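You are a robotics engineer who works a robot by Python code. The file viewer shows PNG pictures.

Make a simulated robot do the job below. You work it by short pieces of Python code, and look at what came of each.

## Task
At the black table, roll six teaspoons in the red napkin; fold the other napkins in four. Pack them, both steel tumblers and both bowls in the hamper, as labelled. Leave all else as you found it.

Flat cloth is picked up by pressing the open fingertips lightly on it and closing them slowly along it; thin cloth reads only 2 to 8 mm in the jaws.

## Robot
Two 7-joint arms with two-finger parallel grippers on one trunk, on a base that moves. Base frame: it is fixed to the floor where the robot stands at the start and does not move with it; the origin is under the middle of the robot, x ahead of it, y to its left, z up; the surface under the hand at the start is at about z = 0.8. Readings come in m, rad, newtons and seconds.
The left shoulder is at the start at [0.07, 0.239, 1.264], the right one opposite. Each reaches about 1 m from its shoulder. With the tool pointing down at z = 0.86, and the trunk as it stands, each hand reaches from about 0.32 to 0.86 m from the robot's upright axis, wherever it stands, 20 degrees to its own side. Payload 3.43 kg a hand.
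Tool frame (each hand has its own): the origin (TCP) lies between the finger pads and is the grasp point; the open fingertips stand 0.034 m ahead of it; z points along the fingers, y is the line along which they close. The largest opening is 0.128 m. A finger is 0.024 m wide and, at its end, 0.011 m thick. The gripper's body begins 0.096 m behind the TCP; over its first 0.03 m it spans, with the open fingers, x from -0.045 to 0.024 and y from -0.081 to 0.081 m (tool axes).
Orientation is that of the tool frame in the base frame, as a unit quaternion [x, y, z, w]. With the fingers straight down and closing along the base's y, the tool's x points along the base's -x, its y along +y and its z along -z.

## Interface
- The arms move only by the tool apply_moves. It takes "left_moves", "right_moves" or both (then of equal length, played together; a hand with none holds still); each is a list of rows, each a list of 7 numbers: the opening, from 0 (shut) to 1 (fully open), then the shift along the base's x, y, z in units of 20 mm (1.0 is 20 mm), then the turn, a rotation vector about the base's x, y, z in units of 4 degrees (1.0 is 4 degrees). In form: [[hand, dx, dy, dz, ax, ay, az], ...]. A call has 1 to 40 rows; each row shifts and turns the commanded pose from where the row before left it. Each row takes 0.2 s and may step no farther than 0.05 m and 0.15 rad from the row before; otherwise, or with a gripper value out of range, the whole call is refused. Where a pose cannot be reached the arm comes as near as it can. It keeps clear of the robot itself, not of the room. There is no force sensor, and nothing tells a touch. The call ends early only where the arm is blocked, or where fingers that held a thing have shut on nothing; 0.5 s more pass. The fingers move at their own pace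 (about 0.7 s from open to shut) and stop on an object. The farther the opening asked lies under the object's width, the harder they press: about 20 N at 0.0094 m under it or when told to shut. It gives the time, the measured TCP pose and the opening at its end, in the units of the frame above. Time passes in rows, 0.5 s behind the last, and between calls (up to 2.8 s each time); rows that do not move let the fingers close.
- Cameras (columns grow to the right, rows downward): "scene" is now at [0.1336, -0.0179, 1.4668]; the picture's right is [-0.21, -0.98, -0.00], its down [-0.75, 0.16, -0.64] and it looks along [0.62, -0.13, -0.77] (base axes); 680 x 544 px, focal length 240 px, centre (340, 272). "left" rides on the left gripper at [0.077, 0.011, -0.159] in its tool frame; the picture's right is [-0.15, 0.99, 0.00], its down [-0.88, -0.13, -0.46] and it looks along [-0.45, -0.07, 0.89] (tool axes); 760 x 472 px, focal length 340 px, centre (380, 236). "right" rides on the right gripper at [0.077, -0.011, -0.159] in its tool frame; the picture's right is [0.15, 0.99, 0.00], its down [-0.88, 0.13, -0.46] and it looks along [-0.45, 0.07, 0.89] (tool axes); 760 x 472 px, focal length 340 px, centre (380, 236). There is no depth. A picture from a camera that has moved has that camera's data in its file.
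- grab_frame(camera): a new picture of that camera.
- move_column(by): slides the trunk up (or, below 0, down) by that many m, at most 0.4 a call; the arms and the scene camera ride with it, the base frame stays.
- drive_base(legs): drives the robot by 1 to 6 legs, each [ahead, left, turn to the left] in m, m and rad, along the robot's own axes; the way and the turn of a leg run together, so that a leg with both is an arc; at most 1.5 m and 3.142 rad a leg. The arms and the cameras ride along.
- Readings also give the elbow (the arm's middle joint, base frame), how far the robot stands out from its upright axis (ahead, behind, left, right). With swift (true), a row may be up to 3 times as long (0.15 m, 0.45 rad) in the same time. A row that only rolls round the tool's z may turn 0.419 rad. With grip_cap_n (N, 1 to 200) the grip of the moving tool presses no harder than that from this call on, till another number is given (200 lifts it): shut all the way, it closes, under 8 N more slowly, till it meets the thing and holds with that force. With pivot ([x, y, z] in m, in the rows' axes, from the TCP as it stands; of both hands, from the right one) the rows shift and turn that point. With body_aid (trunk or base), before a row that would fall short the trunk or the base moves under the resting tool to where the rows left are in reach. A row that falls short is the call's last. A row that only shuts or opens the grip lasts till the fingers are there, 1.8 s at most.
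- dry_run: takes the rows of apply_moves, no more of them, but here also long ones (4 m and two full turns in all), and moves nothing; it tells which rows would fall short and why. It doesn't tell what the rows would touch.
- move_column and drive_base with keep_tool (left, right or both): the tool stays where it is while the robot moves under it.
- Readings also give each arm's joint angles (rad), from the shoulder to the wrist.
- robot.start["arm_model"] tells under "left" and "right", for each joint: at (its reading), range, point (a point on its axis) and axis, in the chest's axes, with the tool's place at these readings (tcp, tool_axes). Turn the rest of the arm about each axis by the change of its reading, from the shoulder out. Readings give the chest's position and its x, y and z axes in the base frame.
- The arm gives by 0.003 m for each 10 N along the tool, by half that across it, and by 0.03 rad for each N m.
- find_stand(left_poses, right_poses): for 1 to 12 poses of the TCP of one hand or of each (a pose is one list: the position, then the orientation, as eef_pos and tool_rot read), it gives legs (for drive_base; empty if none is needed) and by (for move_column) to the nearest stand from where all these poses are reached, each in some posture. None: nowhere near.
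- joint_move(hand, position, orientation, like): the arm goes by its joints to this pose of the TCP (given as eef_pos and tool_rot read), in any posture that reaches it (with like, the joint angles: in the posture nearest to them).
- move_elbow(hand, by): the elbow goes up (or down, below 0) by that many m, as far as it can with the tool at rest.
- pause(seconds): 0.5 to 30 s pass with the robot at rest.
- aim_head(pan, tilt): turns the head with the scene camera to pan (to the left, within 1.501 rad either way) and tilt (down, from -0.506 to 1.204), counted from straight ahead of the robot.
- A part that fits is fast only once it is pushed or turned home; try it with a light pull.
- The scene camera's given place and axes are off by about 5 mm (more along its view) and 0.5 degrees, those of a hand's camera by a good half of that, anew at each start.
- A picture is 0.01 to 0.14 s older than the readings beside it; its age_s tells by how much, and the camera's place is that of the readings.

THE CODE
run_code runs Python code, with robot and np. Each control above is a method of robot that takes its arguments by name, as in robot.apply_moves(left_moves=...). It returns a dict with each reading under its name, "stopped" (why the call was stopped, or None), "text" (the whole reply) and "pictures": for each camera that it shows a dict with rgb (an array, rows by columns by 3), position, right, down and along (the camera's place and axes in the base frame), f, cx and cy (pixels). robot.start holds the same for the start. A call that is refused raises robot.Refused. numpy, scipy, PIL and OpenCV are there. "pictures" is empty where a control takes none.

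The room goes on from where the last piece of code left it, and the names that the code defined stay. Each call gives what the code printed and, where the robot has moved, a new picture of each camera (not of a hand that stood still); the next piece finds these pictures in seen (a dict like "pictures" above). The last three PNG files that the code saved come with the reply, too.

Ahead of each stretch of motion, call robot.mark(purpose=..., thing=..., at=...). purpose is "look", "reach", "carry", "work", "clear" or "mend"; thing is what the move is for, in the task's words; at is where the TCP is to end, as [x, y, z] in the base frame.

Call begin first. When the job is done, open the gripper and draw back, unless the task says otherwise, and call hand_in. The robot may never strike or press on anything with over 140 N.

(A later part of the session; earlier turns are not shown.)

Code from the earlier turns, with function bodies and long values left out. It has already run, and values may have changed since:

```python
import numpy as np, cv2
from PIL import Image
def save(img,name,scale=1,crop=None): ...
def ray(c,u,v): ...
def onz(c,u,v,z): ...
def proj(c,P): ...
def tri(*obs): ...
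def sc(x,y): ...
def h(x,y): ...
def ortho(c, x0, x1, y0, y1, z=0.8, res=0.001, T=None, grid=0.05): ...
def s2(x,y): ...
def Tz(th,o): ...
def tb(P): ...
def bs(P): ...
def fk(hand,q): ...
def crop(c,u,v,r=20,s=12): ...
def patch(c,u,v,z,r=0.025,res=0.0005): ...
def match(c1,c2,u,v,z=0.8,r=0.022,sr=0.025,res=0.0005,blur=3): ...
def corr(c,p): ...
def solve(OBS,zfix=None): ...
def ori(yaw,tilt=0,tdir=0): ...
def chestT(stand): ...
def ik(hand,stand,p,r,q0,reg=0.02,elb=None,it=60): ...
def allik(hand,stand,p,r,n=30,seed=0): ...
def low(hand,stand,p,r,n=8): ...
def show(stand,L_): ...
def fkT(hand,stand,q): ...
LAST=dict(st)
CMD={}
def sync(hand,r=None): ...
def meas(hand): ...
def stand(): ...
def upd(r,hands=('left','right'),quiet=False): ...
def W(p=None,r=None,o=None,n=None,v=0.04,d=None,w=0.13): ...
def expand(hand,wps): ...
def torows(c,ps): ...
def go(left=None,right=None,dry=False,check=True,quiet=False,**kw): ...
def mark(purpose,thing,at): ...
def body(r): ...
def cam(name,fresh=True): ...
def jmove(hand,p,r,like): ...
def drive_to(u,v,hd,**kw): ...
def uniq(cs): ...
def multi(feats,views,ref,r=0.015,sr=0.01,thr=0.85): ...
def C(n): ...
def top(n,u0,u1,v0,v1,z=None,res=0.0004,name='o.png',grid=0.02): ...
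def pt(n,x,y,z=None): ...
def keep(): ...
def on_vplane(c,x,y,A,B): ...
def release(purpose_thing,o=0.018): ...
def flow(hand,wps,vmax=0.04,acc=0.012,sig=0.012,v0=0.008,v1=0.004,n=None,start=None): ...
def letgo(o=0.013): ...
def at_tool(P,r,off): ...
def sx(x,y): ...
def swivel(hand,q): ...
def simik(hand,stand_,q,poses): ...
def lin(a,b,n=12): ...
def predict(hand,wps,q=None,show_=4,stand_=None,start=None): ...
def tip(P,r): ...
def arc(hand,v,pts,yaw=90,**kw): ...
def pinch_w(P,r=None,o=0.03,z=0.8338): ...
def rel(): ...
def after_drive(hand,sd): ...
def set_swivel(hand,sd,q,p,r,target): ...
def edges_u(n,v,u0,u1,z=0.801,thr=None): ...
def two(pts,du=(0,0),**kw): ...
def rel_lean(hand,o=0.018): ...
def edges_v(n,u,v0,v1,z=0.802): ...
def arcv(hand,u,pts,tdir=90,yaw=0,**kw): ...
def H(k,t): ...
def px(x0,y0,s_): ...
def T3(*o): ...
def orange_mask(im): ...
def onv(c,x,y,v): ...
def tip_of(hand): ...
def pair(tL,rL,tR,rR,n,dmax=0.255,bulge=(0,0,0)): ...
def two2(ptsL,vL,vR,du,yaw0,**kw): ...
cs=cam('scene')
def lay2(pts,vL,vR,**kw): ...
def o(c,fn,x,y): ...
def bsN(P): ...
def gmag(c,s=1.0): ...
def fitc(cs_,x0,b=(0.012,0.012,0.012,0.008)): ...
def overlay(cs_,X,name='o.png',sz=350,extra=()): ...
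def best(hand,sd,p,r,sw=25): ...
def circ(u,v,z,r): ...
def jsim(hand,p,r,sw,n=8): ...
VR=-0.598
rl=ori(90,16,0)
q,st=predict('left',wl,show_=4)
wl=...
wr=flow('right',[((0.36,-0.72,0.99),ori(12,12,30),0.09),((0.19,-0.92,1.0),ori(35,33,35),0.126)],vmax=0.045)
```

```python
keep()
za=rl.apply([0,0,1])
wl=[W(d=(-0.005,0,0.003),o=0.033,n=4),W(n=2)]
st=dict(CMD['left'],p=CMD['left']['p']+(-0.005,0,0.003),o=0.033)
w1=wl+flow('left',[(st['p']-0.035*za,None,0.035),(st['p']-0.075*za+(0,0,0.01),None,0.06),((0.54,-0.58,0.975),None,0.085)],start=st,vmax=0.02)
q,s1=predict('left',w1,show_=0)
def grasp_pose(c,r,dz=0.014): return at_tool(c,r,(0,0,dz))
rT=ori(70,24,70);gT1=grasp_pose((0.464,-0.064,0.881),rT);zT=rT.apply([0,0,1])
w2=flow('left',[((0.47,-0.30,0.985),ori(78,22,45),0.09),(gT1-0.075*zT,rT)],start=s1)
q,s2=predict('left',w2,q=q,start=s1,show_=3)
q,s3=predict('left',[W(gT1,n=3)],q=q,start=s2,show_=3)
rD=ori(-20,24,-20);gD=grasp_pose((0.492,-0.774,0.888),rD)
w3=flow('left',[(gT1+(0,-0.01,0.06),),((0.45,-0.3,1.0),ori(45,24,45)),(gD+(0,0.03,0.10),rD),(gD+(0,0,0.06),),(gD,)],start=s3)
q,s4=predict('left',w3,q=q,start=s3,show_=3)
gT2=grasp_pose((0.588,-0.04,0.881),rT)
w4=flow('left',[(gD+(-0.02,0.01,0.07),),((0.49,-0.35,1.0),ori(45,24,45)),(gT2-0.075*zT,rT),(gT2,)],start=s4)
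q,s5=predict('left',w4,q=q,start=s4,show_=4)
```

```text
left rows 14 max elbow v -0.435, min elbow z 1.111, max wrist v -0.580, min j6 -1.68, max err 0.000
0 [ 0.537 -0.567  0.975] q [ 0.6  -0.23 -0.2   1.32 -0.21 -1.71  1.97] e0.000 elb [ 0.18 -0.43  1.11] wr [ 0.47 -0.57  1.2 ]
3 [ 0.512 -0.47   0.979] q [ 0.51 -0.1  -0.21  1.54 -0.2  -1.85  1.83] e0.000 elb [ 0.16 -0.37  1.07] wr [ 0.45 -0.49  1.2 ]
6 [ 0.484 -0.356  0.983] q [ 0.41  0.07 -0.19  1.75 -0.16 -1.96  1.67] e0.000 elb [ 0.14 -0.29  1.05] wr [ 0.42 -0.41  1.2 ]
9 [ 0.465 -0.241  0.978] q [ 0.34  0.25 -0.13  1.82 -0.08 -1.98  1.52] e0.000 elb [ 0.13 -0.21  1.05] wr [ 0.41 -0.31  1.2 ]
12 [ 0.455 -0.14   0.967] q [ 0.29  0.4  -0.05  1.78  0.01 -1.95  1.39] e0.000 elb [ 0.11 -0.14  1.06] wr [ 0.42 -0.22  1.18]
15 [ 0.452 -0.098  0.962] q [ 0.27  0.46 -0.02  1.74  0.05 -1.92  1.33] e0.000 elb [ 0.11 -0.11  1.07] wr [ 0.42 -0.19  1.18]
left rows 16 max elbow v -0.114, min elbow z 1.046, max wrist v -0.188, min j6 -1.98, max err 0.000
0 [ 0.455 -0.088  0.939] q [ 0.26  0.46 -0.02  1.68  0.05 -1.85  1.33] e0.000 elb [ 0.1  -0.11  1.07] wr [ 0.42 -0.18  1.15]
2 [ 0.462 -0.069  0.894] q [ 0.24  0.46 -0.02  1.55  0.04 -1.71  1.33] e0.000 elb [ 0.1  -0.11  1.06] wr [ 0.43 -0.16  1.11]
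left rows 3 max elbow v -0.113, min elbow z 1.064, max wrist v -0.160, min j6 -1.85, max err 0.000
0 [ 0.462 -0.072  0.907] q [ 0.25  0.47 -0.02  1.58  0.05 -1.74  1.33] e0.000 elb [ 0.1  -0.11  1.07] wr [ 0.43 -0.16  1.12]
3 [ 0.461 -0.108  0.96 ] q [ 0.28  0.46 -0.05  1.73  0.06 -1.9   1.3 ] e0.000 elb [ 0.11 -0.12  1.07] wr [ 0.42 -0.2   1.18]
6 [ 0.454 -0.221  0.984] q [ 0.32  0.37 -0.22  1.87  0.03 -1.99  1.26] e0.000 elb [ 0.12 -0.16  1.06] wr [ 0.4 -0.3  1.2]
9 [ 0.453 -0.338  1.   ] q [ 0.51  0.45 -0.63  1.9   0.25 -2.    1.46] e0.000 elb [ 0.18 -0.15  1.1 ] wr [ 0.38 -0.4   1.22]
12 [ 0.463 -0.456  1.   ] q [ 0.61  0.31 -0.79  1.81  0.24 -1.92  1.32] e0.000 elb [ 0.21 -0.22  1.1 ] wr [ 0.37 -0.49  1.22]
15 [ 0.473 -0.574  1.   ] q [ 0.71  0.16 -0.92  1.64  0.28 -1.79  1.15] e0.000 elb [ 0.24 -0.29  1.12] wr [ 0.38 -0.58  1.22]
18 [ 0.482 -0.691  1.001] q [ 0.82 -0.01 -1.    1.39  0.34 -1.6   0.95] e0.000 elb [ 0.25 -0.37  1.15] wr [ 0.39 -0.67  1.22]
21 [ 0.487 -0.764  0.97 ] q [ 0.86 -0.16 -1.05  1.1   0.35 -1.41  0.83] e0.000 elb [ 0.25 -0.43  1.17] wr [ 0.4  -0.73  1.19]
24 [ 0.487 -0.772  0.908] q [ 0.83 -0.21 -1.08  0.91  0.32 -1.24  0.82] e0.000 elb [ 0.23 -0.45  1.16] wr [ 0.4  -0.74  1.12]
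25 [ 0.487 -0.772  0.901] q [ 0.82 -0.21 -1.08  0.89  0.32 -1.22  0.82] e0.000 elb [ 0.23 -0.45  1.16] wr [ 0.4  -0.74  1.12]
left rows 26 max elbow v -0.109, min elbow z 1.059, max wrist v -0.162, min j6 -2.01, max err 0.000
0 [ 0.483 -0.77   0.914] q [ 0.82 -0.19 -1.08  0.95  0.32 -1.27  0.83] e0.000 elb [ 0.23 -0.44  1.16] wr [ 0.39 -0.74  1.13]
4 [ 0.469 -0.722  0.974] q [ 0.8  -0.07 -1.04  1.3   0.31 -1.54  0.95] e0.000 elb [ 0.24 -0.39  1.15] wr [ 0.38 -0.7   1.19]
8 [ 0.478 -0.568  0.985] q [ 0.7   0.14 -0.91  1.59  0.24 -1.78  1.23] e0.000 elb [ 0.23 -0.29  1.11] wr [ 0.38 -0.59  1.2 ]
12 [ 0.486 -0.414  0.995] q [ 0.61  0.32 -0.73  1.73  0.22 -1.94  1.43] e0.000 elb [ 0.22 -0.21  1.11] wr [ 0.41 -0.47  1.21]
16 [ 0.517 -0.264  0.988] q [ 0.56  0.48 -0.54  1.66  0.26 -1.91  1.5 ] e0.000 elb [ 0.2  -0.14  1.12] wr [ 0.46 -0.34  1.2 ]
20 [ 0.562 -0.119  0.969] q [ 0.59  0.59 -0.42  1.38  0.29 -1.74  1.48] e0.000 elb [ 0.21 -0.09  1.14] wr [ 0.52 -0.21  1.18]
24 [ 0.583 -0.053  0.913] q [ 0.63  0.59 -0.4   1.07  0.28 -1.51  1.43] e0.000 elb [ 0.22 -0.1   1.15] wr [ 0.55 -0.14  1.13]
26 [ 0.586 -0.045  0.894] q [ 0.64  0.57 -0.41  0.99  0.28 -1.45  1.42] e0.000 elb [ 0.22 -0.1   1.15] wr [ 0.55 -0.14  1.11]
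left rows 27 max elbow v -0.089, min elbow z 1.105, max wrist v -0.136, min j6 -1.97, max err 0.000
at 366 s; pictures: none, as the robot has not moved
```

```python
mark('clear','spoon roll',w1[-1]['p'])
go(left=w1)
top(cam('left'),0.34,0.66,-0.80,-0.40,z=0.82,res=0.0004)
save(cam('scene')['rgb'],'s.png',9,(285,215,435,310))
for yaw,ln,sw in ((70,28,12),(65,30,10)):
    rT=ori(yaw,ln,yaw);gT1=grasp_pose((0.464,-0.064,0.881),rT);zT=rT.apply([0,0,1])
    hv=gT1-0.06*zT+(0,0,0.01)
    qj=jsim('left',hv,rT,sw,n=5);s2=dict(p=hv,r=rT,o=0.085)
    q,s3=predict('left',[W(gT1,n=3)],q=qj,start=s2,show_=0)
    rD=ori(-15,ln,-15);gD=grasp_pose((0.492,-0.774,0.888),rD)
    w3=flow('left',[(gT1+(0,-0.008,0.055),),((0.45,-0.3,0.978),ori(40,ln,40)),(gD+(0,0.03,0.08),rD),(gD+(0,0,0.055),),(gD,)],start=s3)
    q,s4=predict('left',w3,q=q,start=s3,show_=6)
```

```text
368.7 left p [ 0.5412 -0.579   0.9755] err mm [1.2 1.  0.5] deg [ 0.   0.2 -0.2] open 0.0846 elb [ 0.18 -0.43  1.11] q [ 0.62 -0.24 -0.21  1.29 -0.19 -1.7   1.99]
0.00 [ 0.542 -0.578  0.98 ] z [ 0.28 -0.   -0.96] elb [ 0.19 -0.43  1.11]
0.20 [ 0.541 -0.48   0.953] z [ 0.26  0.07 -0.96] elb [ 0.18 -0.38  1.09]
0.40 [ 0.53  -0.38   0.935] z [ 0.23  0.16 -0.96] elb [ 0.16 -0.34  1.06]
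0.60 [ 0.511 -0.281  0.929] z [ 0.21  0.25 -0.95] elb [ 0.14 -0.29  1.05]
0.80 [ 0.484 -0.185  0.936] z [ 0.18  0.34 -0.92] elb [ 0.12 -0.24  1.04]
1.00 [ 0.452 -0.097  0.956] z [ 0.16  0.44 -0.88] elb [ 0.1  -0.19  1.04]
[ 0.27  0.26  0.15  1.74 -0.26 -1.86  1.1 ] 0.00019604090684330195
left rows 3 max elbow v -0.182, min elbow z 1.038, max wrist v -0.174, min j6 -1.79, max err 0.000
0 [ 0.462 -0.072  0.907] q [ 0.25  0.27  0.18  1.6  -0.24 -1.7   1.12] e0.000 elb [ 0.09 -0.18  1.04] wr [ 0.42 -0.18  1.12]
6 [ 0.454 -0.229  0.969] q [ 0.25  0.18 -0.06  1.88 -0.25 -1.88  0.97] e0.000 elb [ 0.09 -0.23  1.03] wr [ 0.38 -0.31  1.18]
12 [ 0.463 -0.467  0.979] q [ 0.36 -0.   -0.41  1.79 -0.25 -1.82  0.83] e0.000 elb [ 0.11 -0.32  1.04] wr [ 0.36 -0.5   1.19]
18 [ 0.483 -0.704  0.98 ] q [ 0.57 -0.23 -0.63  1.35 -0.13 -1.56  0.65] e0.000 elb [ 0.16 -0.44  1.1 ] wr [ 0.37 -0.68  1.19]
24 [ 0.486 -0.772  0.9  ] q [ 0.63 -0.34 -0.67  0.92 -0.14 -1.23  0.69] e0.000 elb [ 0.17 -0.48  1.12] wr [ 0.38 -0.74  1.11]
left rows 25 max elbow v -0.181, min elbow z 1.027, max wrist v -0.176, min j6 -1.89, max err 0.000
0.00 [ 0.542 -0.578  0.98 ] z [ 0.28 -0.   -0.96] elb [ 0.19 -0.43  1.11]
0.20 [ 0.541 -0.482  0.953] z [ 0.27  0.07 -0.96] elb [ 0.17 -0.39  1.08]
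0.40 [ 0.53  -0.383  0.935] z [ 0.26  0.15 -0.96] elb [ 0.16 -0.34  1.06]
0.60 [ 0.51  -0.284  0.928] z [ 0.24  0.24 -0.94] elb [ 0.13 -0.3   1.05]
0.80 [ 0.482 -0.188  0.935] z [ 0.23  0.35 -0.91] elb [ 0.11 -0.25  1.04]
1.00 [ 0.448 -0.098  0.955] z [ 0.21  0.45 -0.87] elb [ 0.09 -0.2   1.03]
[ 0.23  0.22  0.19  1.78 -0.3  -1.8   0.99] 0.00019873241626742195
left rows 3 max elbow v -0.193, min elbow z 1.031, max wrist v -0.177, min j6 -1.74, max err 0.000
0 [ 0.461 -0.072  0.907] q [ 0.22  0.24  0.21  1.63 -0.28 -1.64  1.02] e0.000 elb [ 0.08 -0.19  1.03] wr [ 0.41 -0.18  1.11]
6 [ 0.454 -0.229  0.968] q [ 0.23  0.13 -0.02  1.89 -0.32 -1.83  0.89] e0.000 elb [ 0.08 -0.25  1.02] wr [ 0.37 -0.32  1.17]
12 [ 0.463 -0.467  0.979] q [ 0.32 -0.05 -0.37  1.8  -0.33 -1.77  0.77] e0.000 elb [ 0.1  -0.34  1.03] wr [ 0.35 -0.51  1.18]
18 [ 0.482 -0.704  0.98 ] q [ 0.53 -0.26 -0.58  1.37 -0.21 -1.52  0.61] e0.000 elb [ 0.15 -0.44  1.09] wr [ 0.37 -0.68  1.18]
24 [ 0.485 -0.772  0.9  ] q [ 0.6  -0.35 -0.62  0.95 -0.22 -1.21  0.67] e0.000 elb [ 0.15 -0.48  1.12] wr [ 0.37 -0.74  1.1 ]
left rows 25 max elbow v -0.193, min elbow z 1.022, max wrist v -0.179, min j6 -1.85, max err 0.000
at 369 s; pictures: scene, left, o.png, s.png
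```

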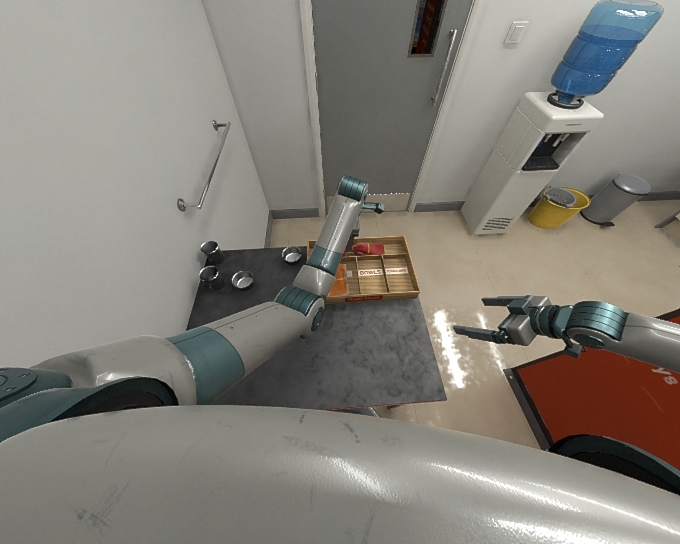

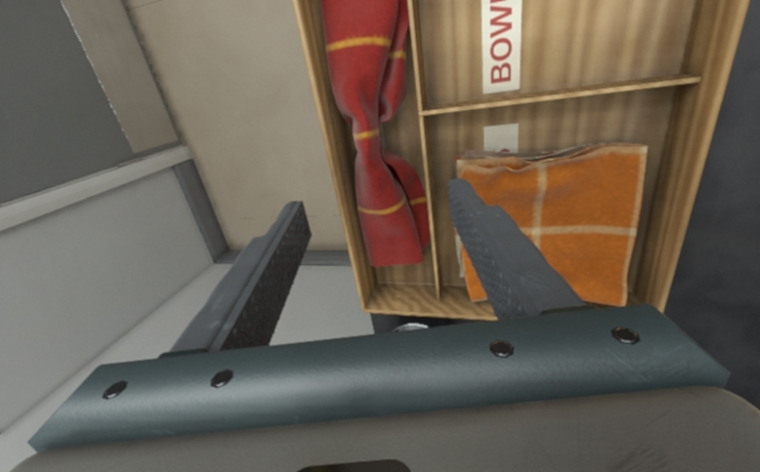

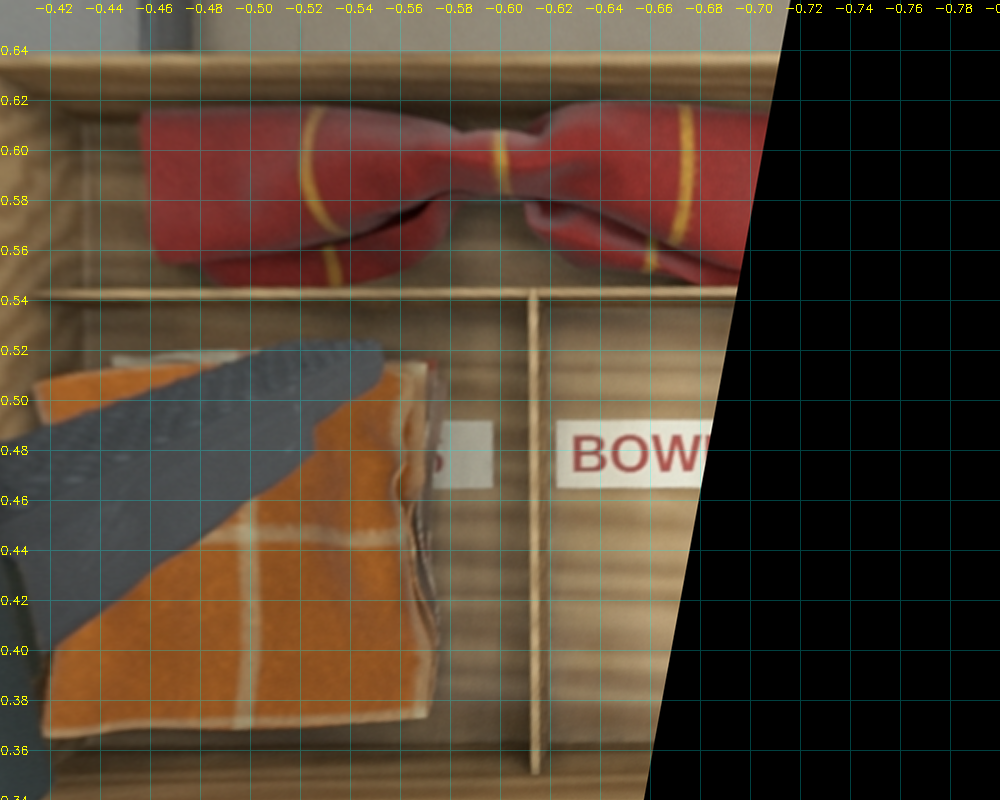

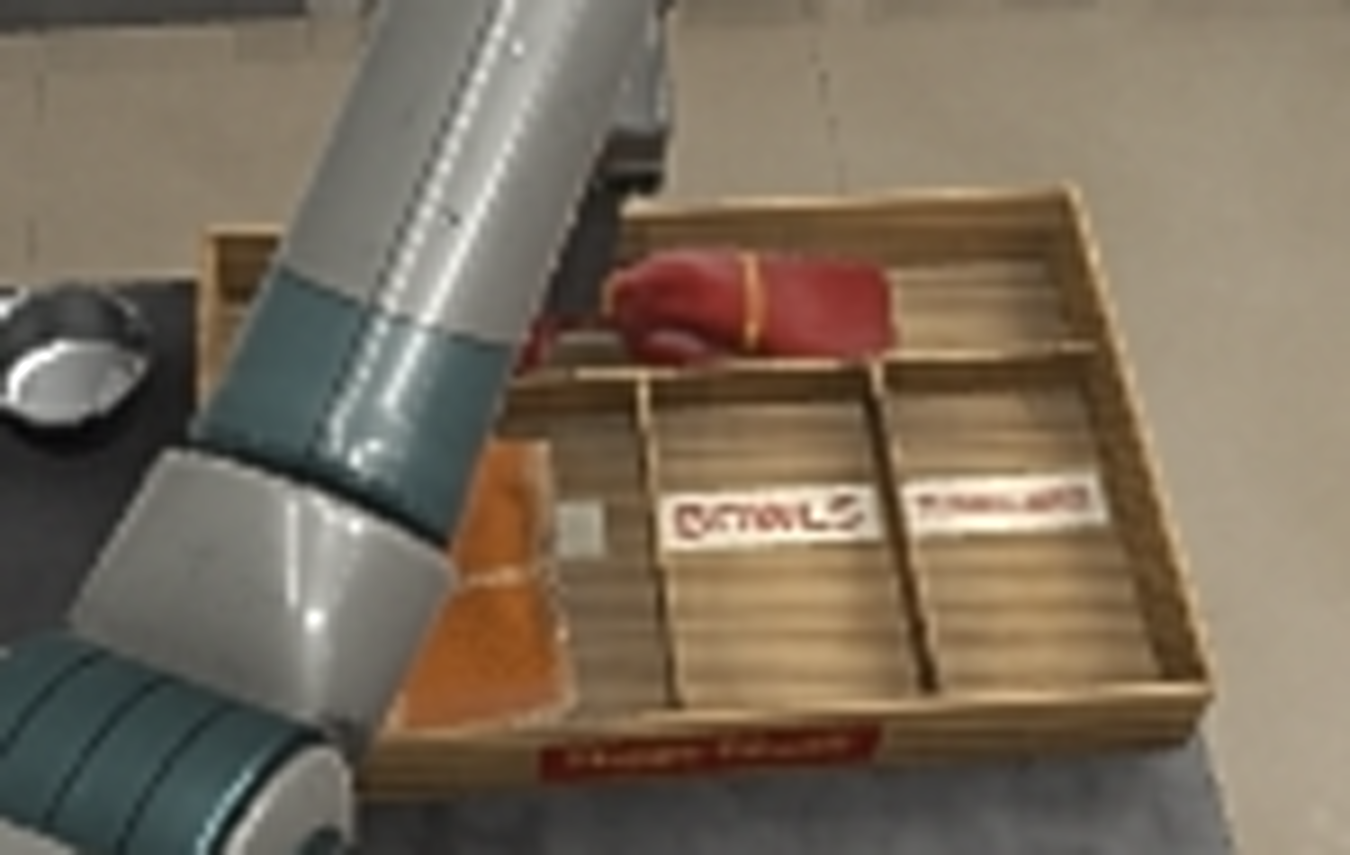

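```python
keep()
LN=26
rT=ori(70,LN,70);gT1=grasp_pose((0.464,-0.064,0.881),rT);zT=rT.apply([0,0,1])
hv=gT1-0.06*zT+(0,0,0.012)
qj=jsim('left',hv,rT,15,n=5)
mark('reach','first steel tumbler',gT1)
jmove('left',hv,rT,qj)
cT1=[cam('left'),H('left',83.2),H('left',304.4)]
XT1=fitc(cT1,(0.464,-0.064,0.881,0.033),(0.008,0.008,0.006,0.003));print(XT1)
Image.fromarray(overlay(cT1+[cam('scene')],XT1)).save('o.png')
```

```text
0.00 [ 0.542 -0.578  0.98 ] z [ 0.28 -0.   -0.96] elb [ 0.19 -0.43  1.11]
0.20 [ 0.541 -0.478  0.952] z [ 0.25  0.07 -0.97] elb [ 0.18 -0.38  1.09]
0.40 [ 0.529 -0.377  0.934] z [ 0.22  0.15 -0.96] elb [ 0.16 -0.33  1.07]
0.60 [ 0.51  -0.277  0.929] z [ 0.19  0.23 -0.95] elb [ 0.15 -0.28  1.05]
0.80 [ 0.484 -0.182  0.938] z [ 0.17  0.32 -0.93] elb [ 0.13 -0.23  1.04]
1.00 [ 0.453 -0.094  0.959] z [ 0.15  0.41 -0.9 ] elb [ 0.1  -0.17  1.05]
[ 0.27  0.3   0.14  1.74 -0.18 -1.89  1.13] 0.00019376983324430737
371.7 left p [ 0.4534 -0.0948  0.9592] err mm [0. 0. 0.] deg [0. 0. 0.] open 0.0846 elb [ 0.1  -0.18  1.04] q [ 0.28  0.28  0.16  1.74 -0.21 -1.88  1.1 ]
[ 0.4616 -0.0644  0.8786  0.0321]
at 372 s; pictures: scene, left, o.png
```

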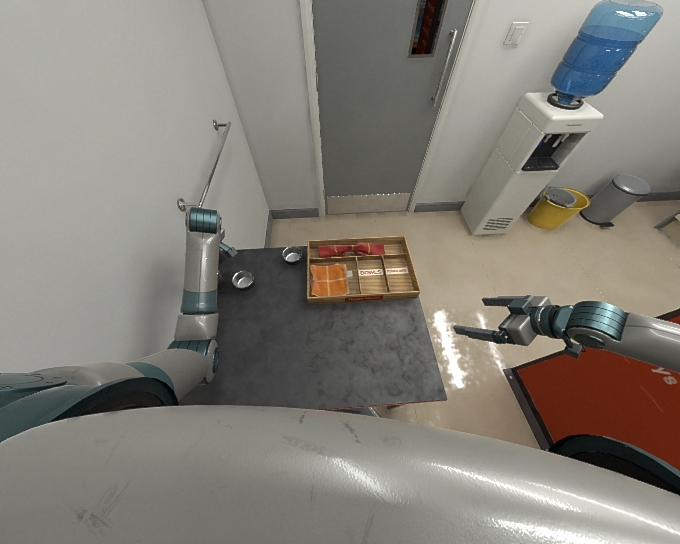

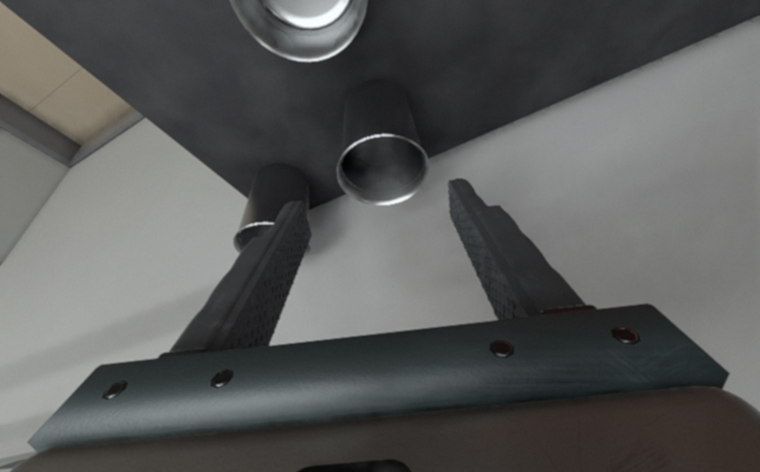

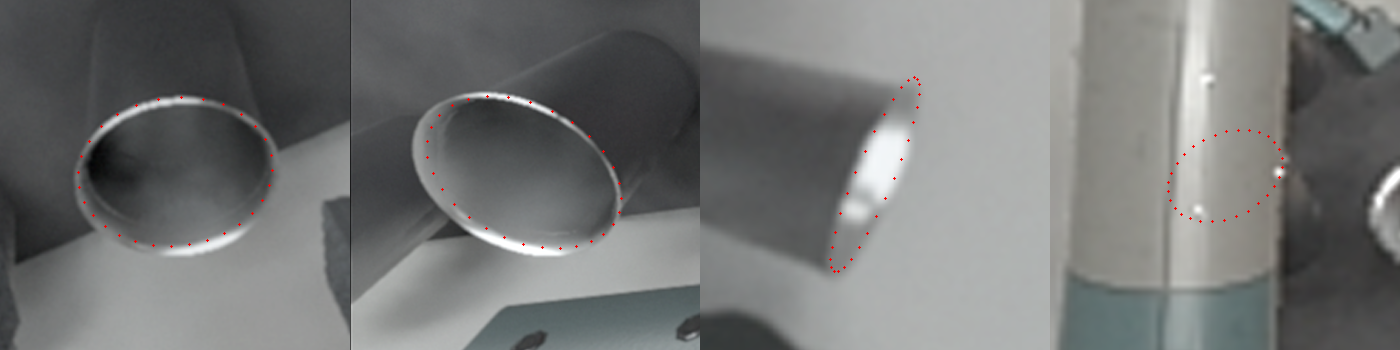

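```python
from scipy.optimize import least_squares
def refit(cs_,X,boxes,sz=350,fix=None):
    obs=[]
    for i,(c,b) in enumerate(zip(cs_,boxes)):
        uv=proj(c,circ(*X));m=uv.mean(0);h=max(np.ptp(uv,axis=0).max()*0.9,28);s_=sz/(2*h)
        obs.append(np.array([(b[0]-i*sz)/s_+m[0]-h,(b[1]-i*sz)/s_+m[0]-h,b[2]/s_+m[1]-h,b[3]/s_+m[1]-h]))
    def res(x):
        out=[]
        for c,ob in zip(cs_,obs):
            uv=proj(c,circ(*x));out+=list(np.array([uv[:,0].min(),uv[:,0].max(),uv[:,1].min(),uv[:,1].max()])-ob)
        if fix is not None: out+=list(2000*(x[2:]-np.array(fix)))
        return np.nan_to_num(out)
    r=least_squares(res,X);return r.x,np.round(r.fun,1)
X,e=refit(cT1,XT1,[(74,279,96,256),(412,622,92,256),(np.nan,np.nan,76,273)]);print(X,e)
X2,e=refit(cT1[:1],XT1,[(74,279,96,256)]);print(X2,e)
Image.fromarray(overlay(cT1+[H('right',255.6)],X,extra=[(X[0],X[1],0.8,0.027)])).save('o.png')
```

```text
[ 0.4607 -0.0654  0.8824  0.0337] [-0.4  0.7 -0.1 -1.   0.2 -0.2  0.6  0.1  0.   0.  -0.2  1.5]
[0.6117 0.2951 0.4557 0.1117] [-0.5  0.5  0.5 -0.7]
at 372 s; pictures: o.png
```

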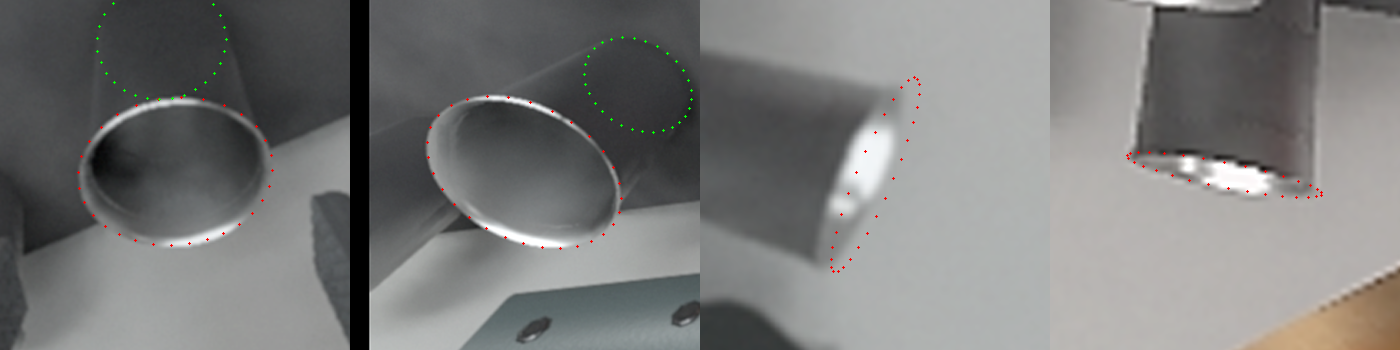

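```python
keep()
XT1=np.array([0.4608,-0.0652,0.8818,0.0336])
gT1=grasp_pose(XT1[:3]+(-0.0005,-0.0007,0),rT,0.013)
go(left=flow('left',[(gT1-0.035*zT,rT),(gT1,)],vmax=0.018)+[W(n=1),W(o=0.066,n=3),W(o=0.03,n=1),W(n=2)],grip_cap_n=15)
keep();G1=cam('left');save(G1['rgb'],'a.png',2,(200,40,560,330))
assert 0.058<LAST['left_opening']<0.069
rD=ori(-15,LN,-15);gD=grasp_pose((0.490,-0.7755,0.8885),rD,0.013)
w3=flow('left',[(gT1+(0,-0.006,0.06),),((0.452,-0.3,0.982),ori(40,LN,40)),(gD+(0,0.035,0.08),rD),(gD+(0,0,0.062),)],vmax=0.04)
q,s4=predict('left',w3,show_=0);predict('left',[W(gD,n=3)],q=q,start=s4,show_=3)
mark('carry','first steel tumbler',gD)
go(left=w3)
save(cam('left')['rgb'],'b.png',2,(200,40,560,330))
save(cam('right')['rgb'],'r.png',4,(230,150,540,335))
```

```text
375.2 left p [ 0.4575 -0.0711  0.894 ] err mm [-0.8  0.2  0.5] deg [-0.2 -0.2  0.1] open 0.0639 elb [ 0.09 -0.18  1.04] q [ 0.24  0.28  0.19  1.58 -0.19 -1.69  1.13]
left rows 24 max elbow v -0.176, min elbow z 1.031, max wrist v -0.170, min j6 -1.93, max err 0.000
0 [ 0.484 -0.774  0.942] q [ 0.66 -0.34 -0.66  1.01 -0.1  -1.37  0.66] e0.000 elb [ 0.17 -0.48  1.13] wr [ 0.38 -0.75  1.15]
2 [ 0.484 -0.774  0.9  ] q [ 0.66 -0.34 -0.67  0.89 -0.11 -1.25  0.68] e0.000 elb [ 0.17 -0.49  1.13] wr [ 0.38 -0.75  1.11]
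left rows 3 max elbow v -0.483, min elbow z 1.132, max wrist v -0.747, min j6 -1.37, max err 0.000
381.2 left p [ 0.4833 -0.774   0.9625] err mm [-1.2  0.1  0.3] deg [-0.   0.2  0.2] open 0.0639 elb [ 0.2  -0.46  1.14] q [ 0.74 -0.26 -0.84  1.09  0.08 -1.44  0.78]
at 381 s; pictures: scene, left, a.png, b.png, r.png
```

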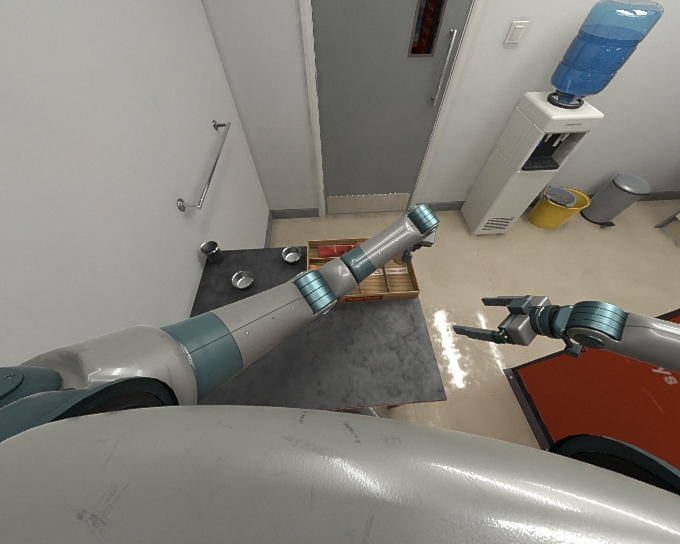

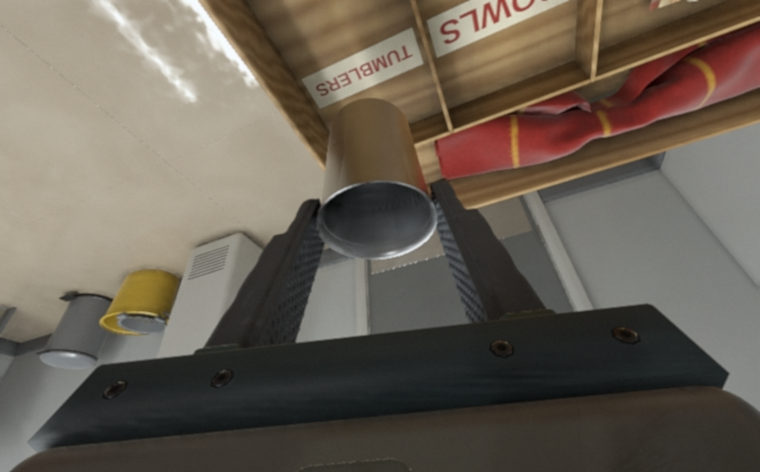

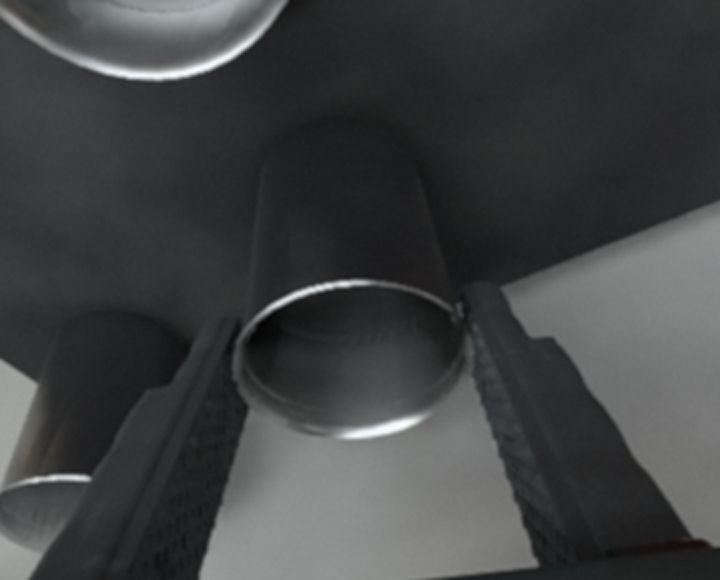

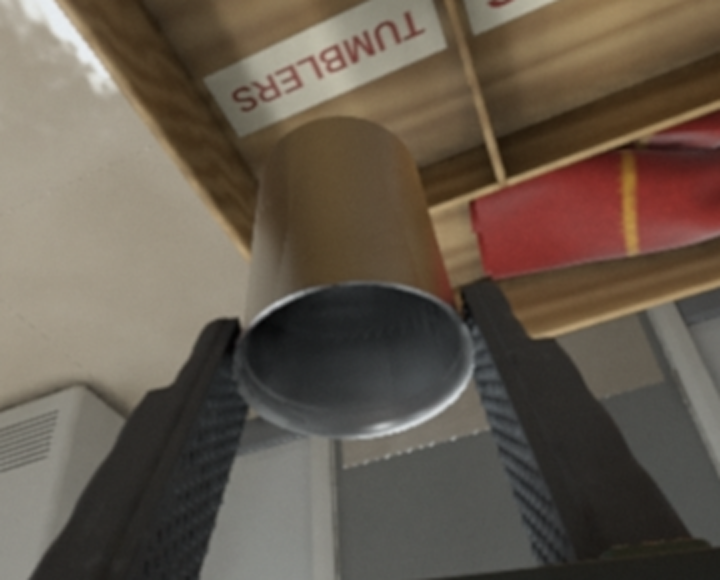

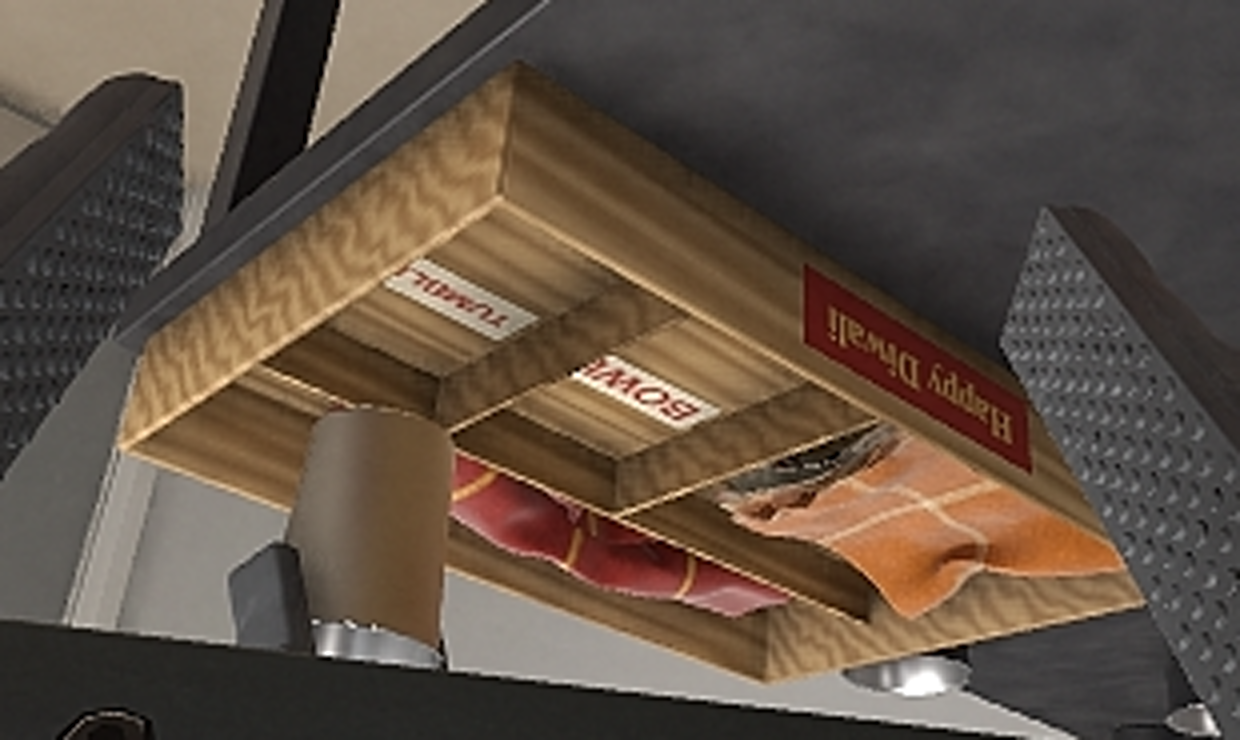

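```python
keep()
gD=grasp_pose((0.4905,-0.7755,0.8882),rD,0.013);zD=rD.apply([0,0,1])
go(left=flow('left',[(gD+(0,0,0.02),),(gD,)],vmax=0.015,v1=0.002)+[W(n=1)])
save(cam('left')['rgb'],'a.png',2,(200,40,560,330))
mark('clear','first steel tumbler',gD+(-0.02,0.02,0.085))
st=dict(CMD['left'],o=0.084)
go(left=[W(o=0.084,n=2),W(n=1)]+flow('left',[(gD-0.03*zD+(0,0,0.01),),(gD+(-0.015,0.025,0.088),None,0.086)],start=st,vmax=0.03))
cT2=[H('left',371.7),G1,H('right',111.3),cam('scene')]
XT2=fitc(cT2,(0.588,-0.04,0.8815,0.0333),(0.01,0.01,0.0005,0.0003));print(XT2)
Image.fromarray(overlay(cT2,XT2,extra=[(XT2[0],XT2[1],0.8,0.027)])).save('o.png')
```

```text
382.9 left p [ 0.4842 -0.7733  0.8995] err mm [-0.8  0.7 -0.4] deg [-0.   0.2  0.2] open 0.0639 elb [ 0.2  -0.46  1.14] q [ 0.74 -0.26 -0.92  0.92  0.1  -1.26  0.83]
385.6 left p [ 0.4697 -0.7483  0.9877] err mm [-0.3  0.7 -0.2] deg [-0.1  0.3 -0.1] open 0.0871 elb [ 0.21 -0.43  1.13] q [ 0.73 -0.18 -0.87  1.28  0.13 -1.56  0.81]
[ 0.59   -0.0359  0.882   0.033 ]
at 386 s; pictures: scene, left, a.png, o.png
```

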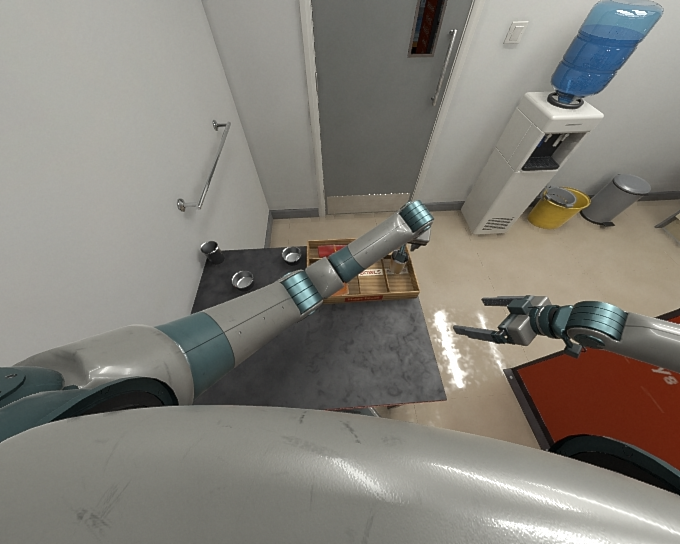

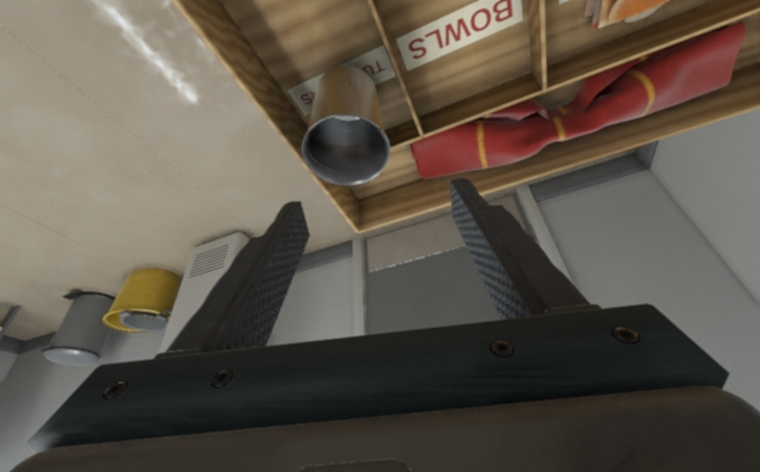

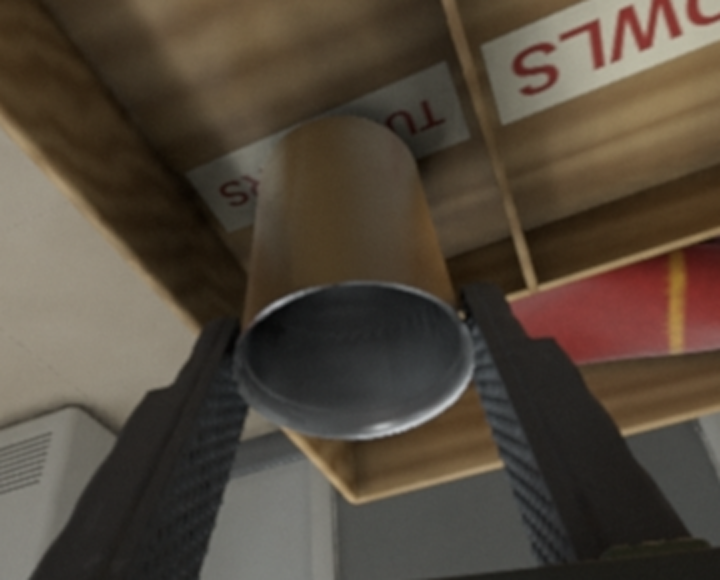

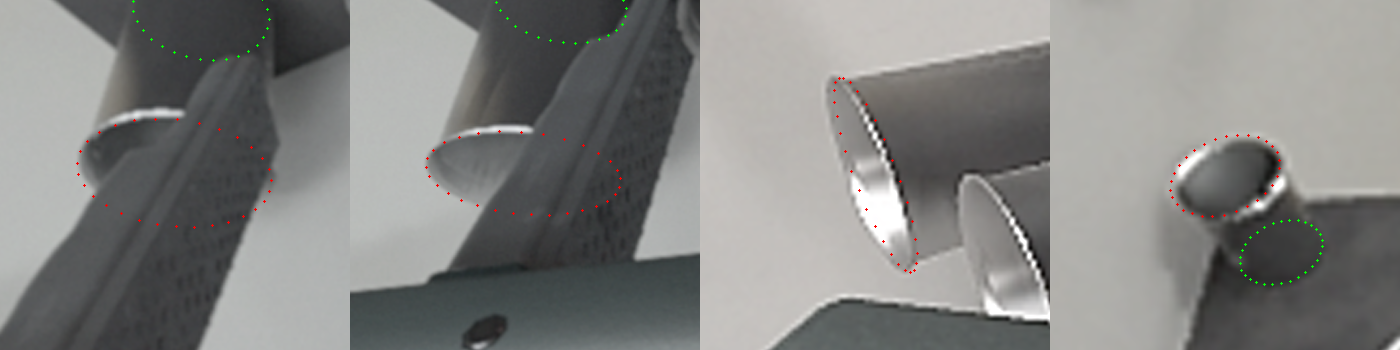

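```python
keep()
c2=cam('scene')
print('mount',T3((cs,244/2,460/2),(c2,181,205)),'bend',T3((cs,281/2,458/2),(c2,197,206)),'far',T3((cs,348/2,319/2),(c2,229,124)))
gT2=grasp_pose((0.589,-0.038,0.8818),rT,0.013)
hv=gT2-0.06*zT+(0,0,0.012)
qj=jsim('left',hv,rT,15,n=6)
print(np.round(fkT('left',stand(),qj)[2],3))
```

```text
mount (array([0.6757, 0.02  , 1.0183]), [0.0002, 0.0002]) bend (array([ 0.6899, -0.0284,  1.0008]), [0.0034, 0.0034]) far (array([ 1.2578, -0.0454,  1.0213]), [0.0003, 0.0003])
0.00 [ 0.471 -0.746  0.994] z [ 0.43 -0.12 -0.9 ] elb [ 0.21 -0.43  1.13]
0.17 [ 0.528 -0.649  0.976] z [ 0.41 -0.02 -0.91] elb [ 0.22 -0.39  1.12]
0.33 [ 0.57  -0.541  0.96 ] z [ 0.39  0.08 -0.92] elb [ 0.22 -0.35  1.11]
0.50 [ 0.597 -0.425  0.949] z [ 0.35  0.18 -0.92] elb [ 0.23 -0.3   1.11]
0.67 [ 0.607 -0.306  0.945] z [ 0.29  0.27 -0.92] elb [ 0.22 -0.26  1.11]
0.83 [ 0.601 -0.185  0.948] z [ 0.22  0.35 -0.91] elb [ 0.22 -0.22  1.11]
1.00 [ 0.578 -0.068  0.959] z [ 0.15  0.41 -0.9 ] elb [ 0.21 -0.17  1.11]
[ 0.57  0.35  0.06  1.23 -0.16 -1.67  1.14] 2.6432308508574987e-06
[[-0.073 -0.352  1.429]
 [-0.059 -0.277  1.429]
 [ 0.013 -0.245  1.328]
 [ 0.21  -0.174  1.111]
 [ 0.322 -0.165  1.109]
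 [ 0.543 -0.165  1.171]
 [ 0.551 -0.143  1.122]]
at 386 s; pictures: none, as the robot has not moved
```

```python
LN=30
rT=ori(66,LN,66);zT=rT.apply([0,0,1])
gT2=grasp_pose((0.589,-0.038,0.8818),rT,0.013)
hv=gT2-0.065*zT+(0,0,0.008)
qj=jsim('left',hv,rT,15,n=3)
mark('reach','second steel tumbler',gT2)
jmove('left',hv,rT,qj)
cT2=[cam('left'),H('right',111.3)]
XT2=fitc(cT2[:1],(0.589,-0.038,0.8818,0.033),(0.008,0.008,0.0003,0.0003));print(XT2)
Image.fromarray(overlay(cT2,XT2,sz=500,extra=[(XT2[0],XT2[1],0.8,0.027)])).save('o.png')
```

```text
0.00 [ 0.471 -0.746  0.994] z [ 0.43 -0.12 -0.9 ] elb [ 0.21 -0.43  1.13]
0.33 [ 0.567 -0.549  0.961] z [ 0.41  0.07 -0.91] elb [ 0.22 -0.35  1.11]
0.67 [ 0.603 -0.315  0.944] z [ 0.34  0.27 -0.9 ] elb [ 0.21 -0.27  1.1 ]
1.00 [ 0.573 -0.074  0.957] z [ 0.2   0.46 -0.87] elb [ 0.19 -0.18  1.1 ]
[ 0.52  0.33  0.07  1.31 -0.23 -1.64  1.09] 1.8978936742515487e-06
389.0 left p [ 0.5731 -0.0745  0.9565] err mm [0. 0. 0.] deg [0. 0. 0.] open 0.0871 elb [ 0.19 -0.19  1.09] q [ 0.53  0.31  0.09  1.31 -0.25 -1.64  1.07]
[ 0.5858 -0.0359  0.8818  0.0327]
at 389 s; pictures: scene, left, o.png
```

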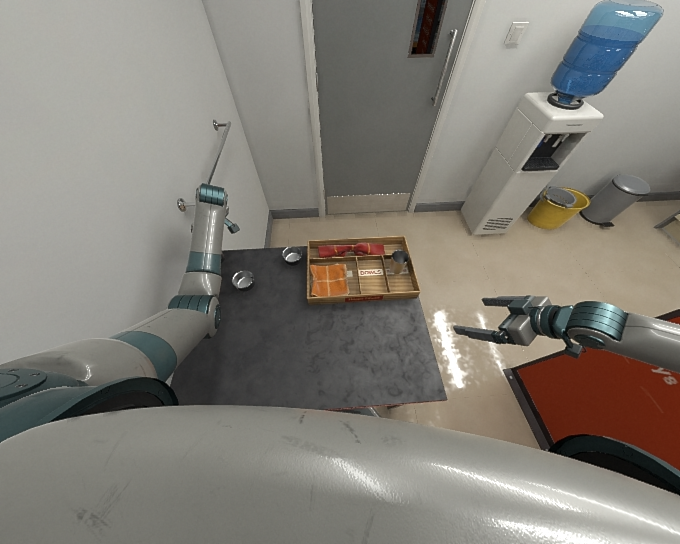

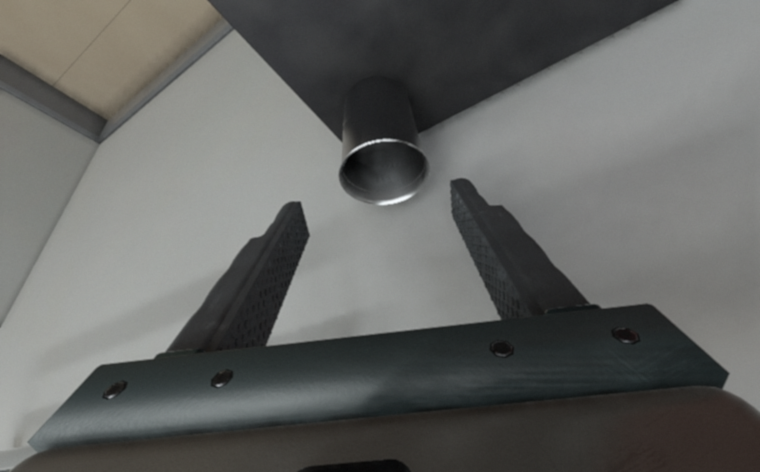

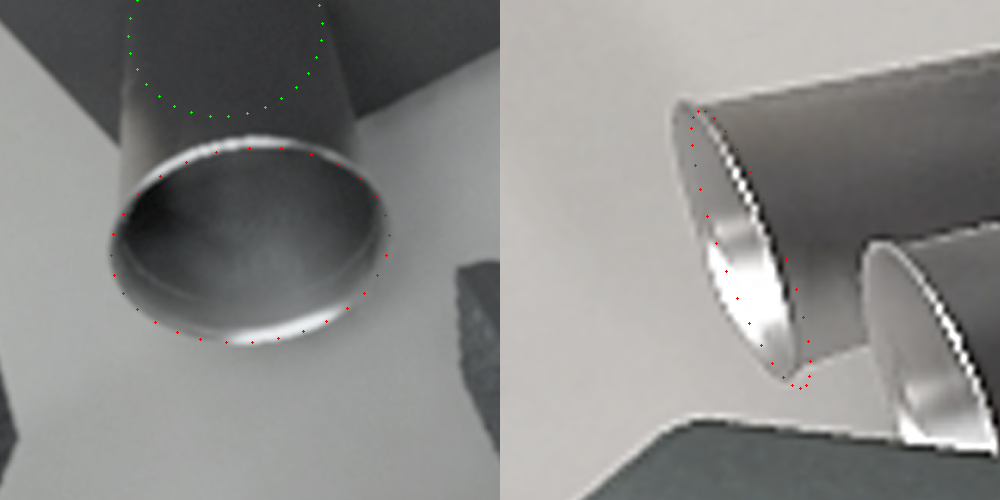

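```python
keep()
X,e=refit(cT2[:1],XT2,[(109,391,136,346)],sz=500,fix=(0.8818,0.0334));print(X,e)
assert np.hypot(X[0]-0.587,X[1]+0.038)<0.004
gT2=grasp_pose(X[:3]+(0.0003,-0.0007,0),rT,0.013)
go(left=flow('left',[(gT2-0.035*zT,rT),(gT2,)],vmax=0.018)+[W(n=1),W(o=0.066,n=3),W(o=0.03,n=1),W(n=2)],grip_cap_n=15)
keep();G2=cam('left');save(G2['rgb'],'a.png',2,(200,40,560,330))
assert 0.058<LAST['left_opening']<0.069
rD=ori(-28,LN,-28);gD=grasp_pose((0.4055,-0.7755,0.8882),rD,0.013);zD=rD.apply([0,0,1])
w3=flow('left',[(gT2+(-0.008,-0.02,0.055),),((0.50,-0.3,0.982),ori(38,LN,38)),(gD+(0,0.04,0.08),rD),(gD+(0,0,0.062),)],vmax=0.04)
q,s4=predict('left',w3,show_=0);predict('left',[W(gD,n=3)],q=q,start=s4,show_=3)
mark('carry','second steel tumbler',gD)
go(left=w3)
save(cam('left')['rgb'],'b.png',2,(200,40,560,330))
save(cam('right')['rgb'],'r.png',4,(230,150,540,335))
```

```text
[ 0.5851 -0.037   0.8818  0.0336] [-0.7  0.7  1.1 -1.5  0.1  0.3]
393.0 left p [ 0.583  -0.0432  0.8934] err mm [0.2 0.4 0.3] deg [-0.1  0.2  0.1] open 0.0639 elb [ 0.2  -0.18  1.1 ] q [ 0.54  0.33  0.1   1.08 -0.24 -1.42  1.1 ]
left rows 24 max elbow v -0.181, min elbow z 1.034, max wrist v -0.156, min j6 -1.81, max err 0.000
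0 [ 0.4   -0.772  0.941] q [ 0.46 -0.25 -0.78  1.39 -0.1  -1.43  0.51] e0.000 elb [ 0.12 -0.44  1.07] wr [ 0.3  -0.72  1.15]
2 [ 0.4   -0.772  0.899] q [ 0.44 -0.24 -0.79  1.29 -0.11 -1.32  0.53] e0.000 elb [ 0.11 -0.43  1.07] wr [ 0.3  -0.72  1.1 ]
left rows 3 max elbow v -0.435, min elbow z 1.068, max wrist v -0.717, min j6 -1.43, max err 0.000
398.7 left p [ 0.4003 -0.7723  0.9624] err mm [0.5 0.1 0.9] deg [ 0.   0.4 -0.1] open 0.0639 elb [ 0.15 -0.42  1.08] q [ 0.54 -0.19 -0.88  1.44  0.02 -1.5   0.61]
at 399 s; pictures: scene, left, a.png, b.png, r.png
```

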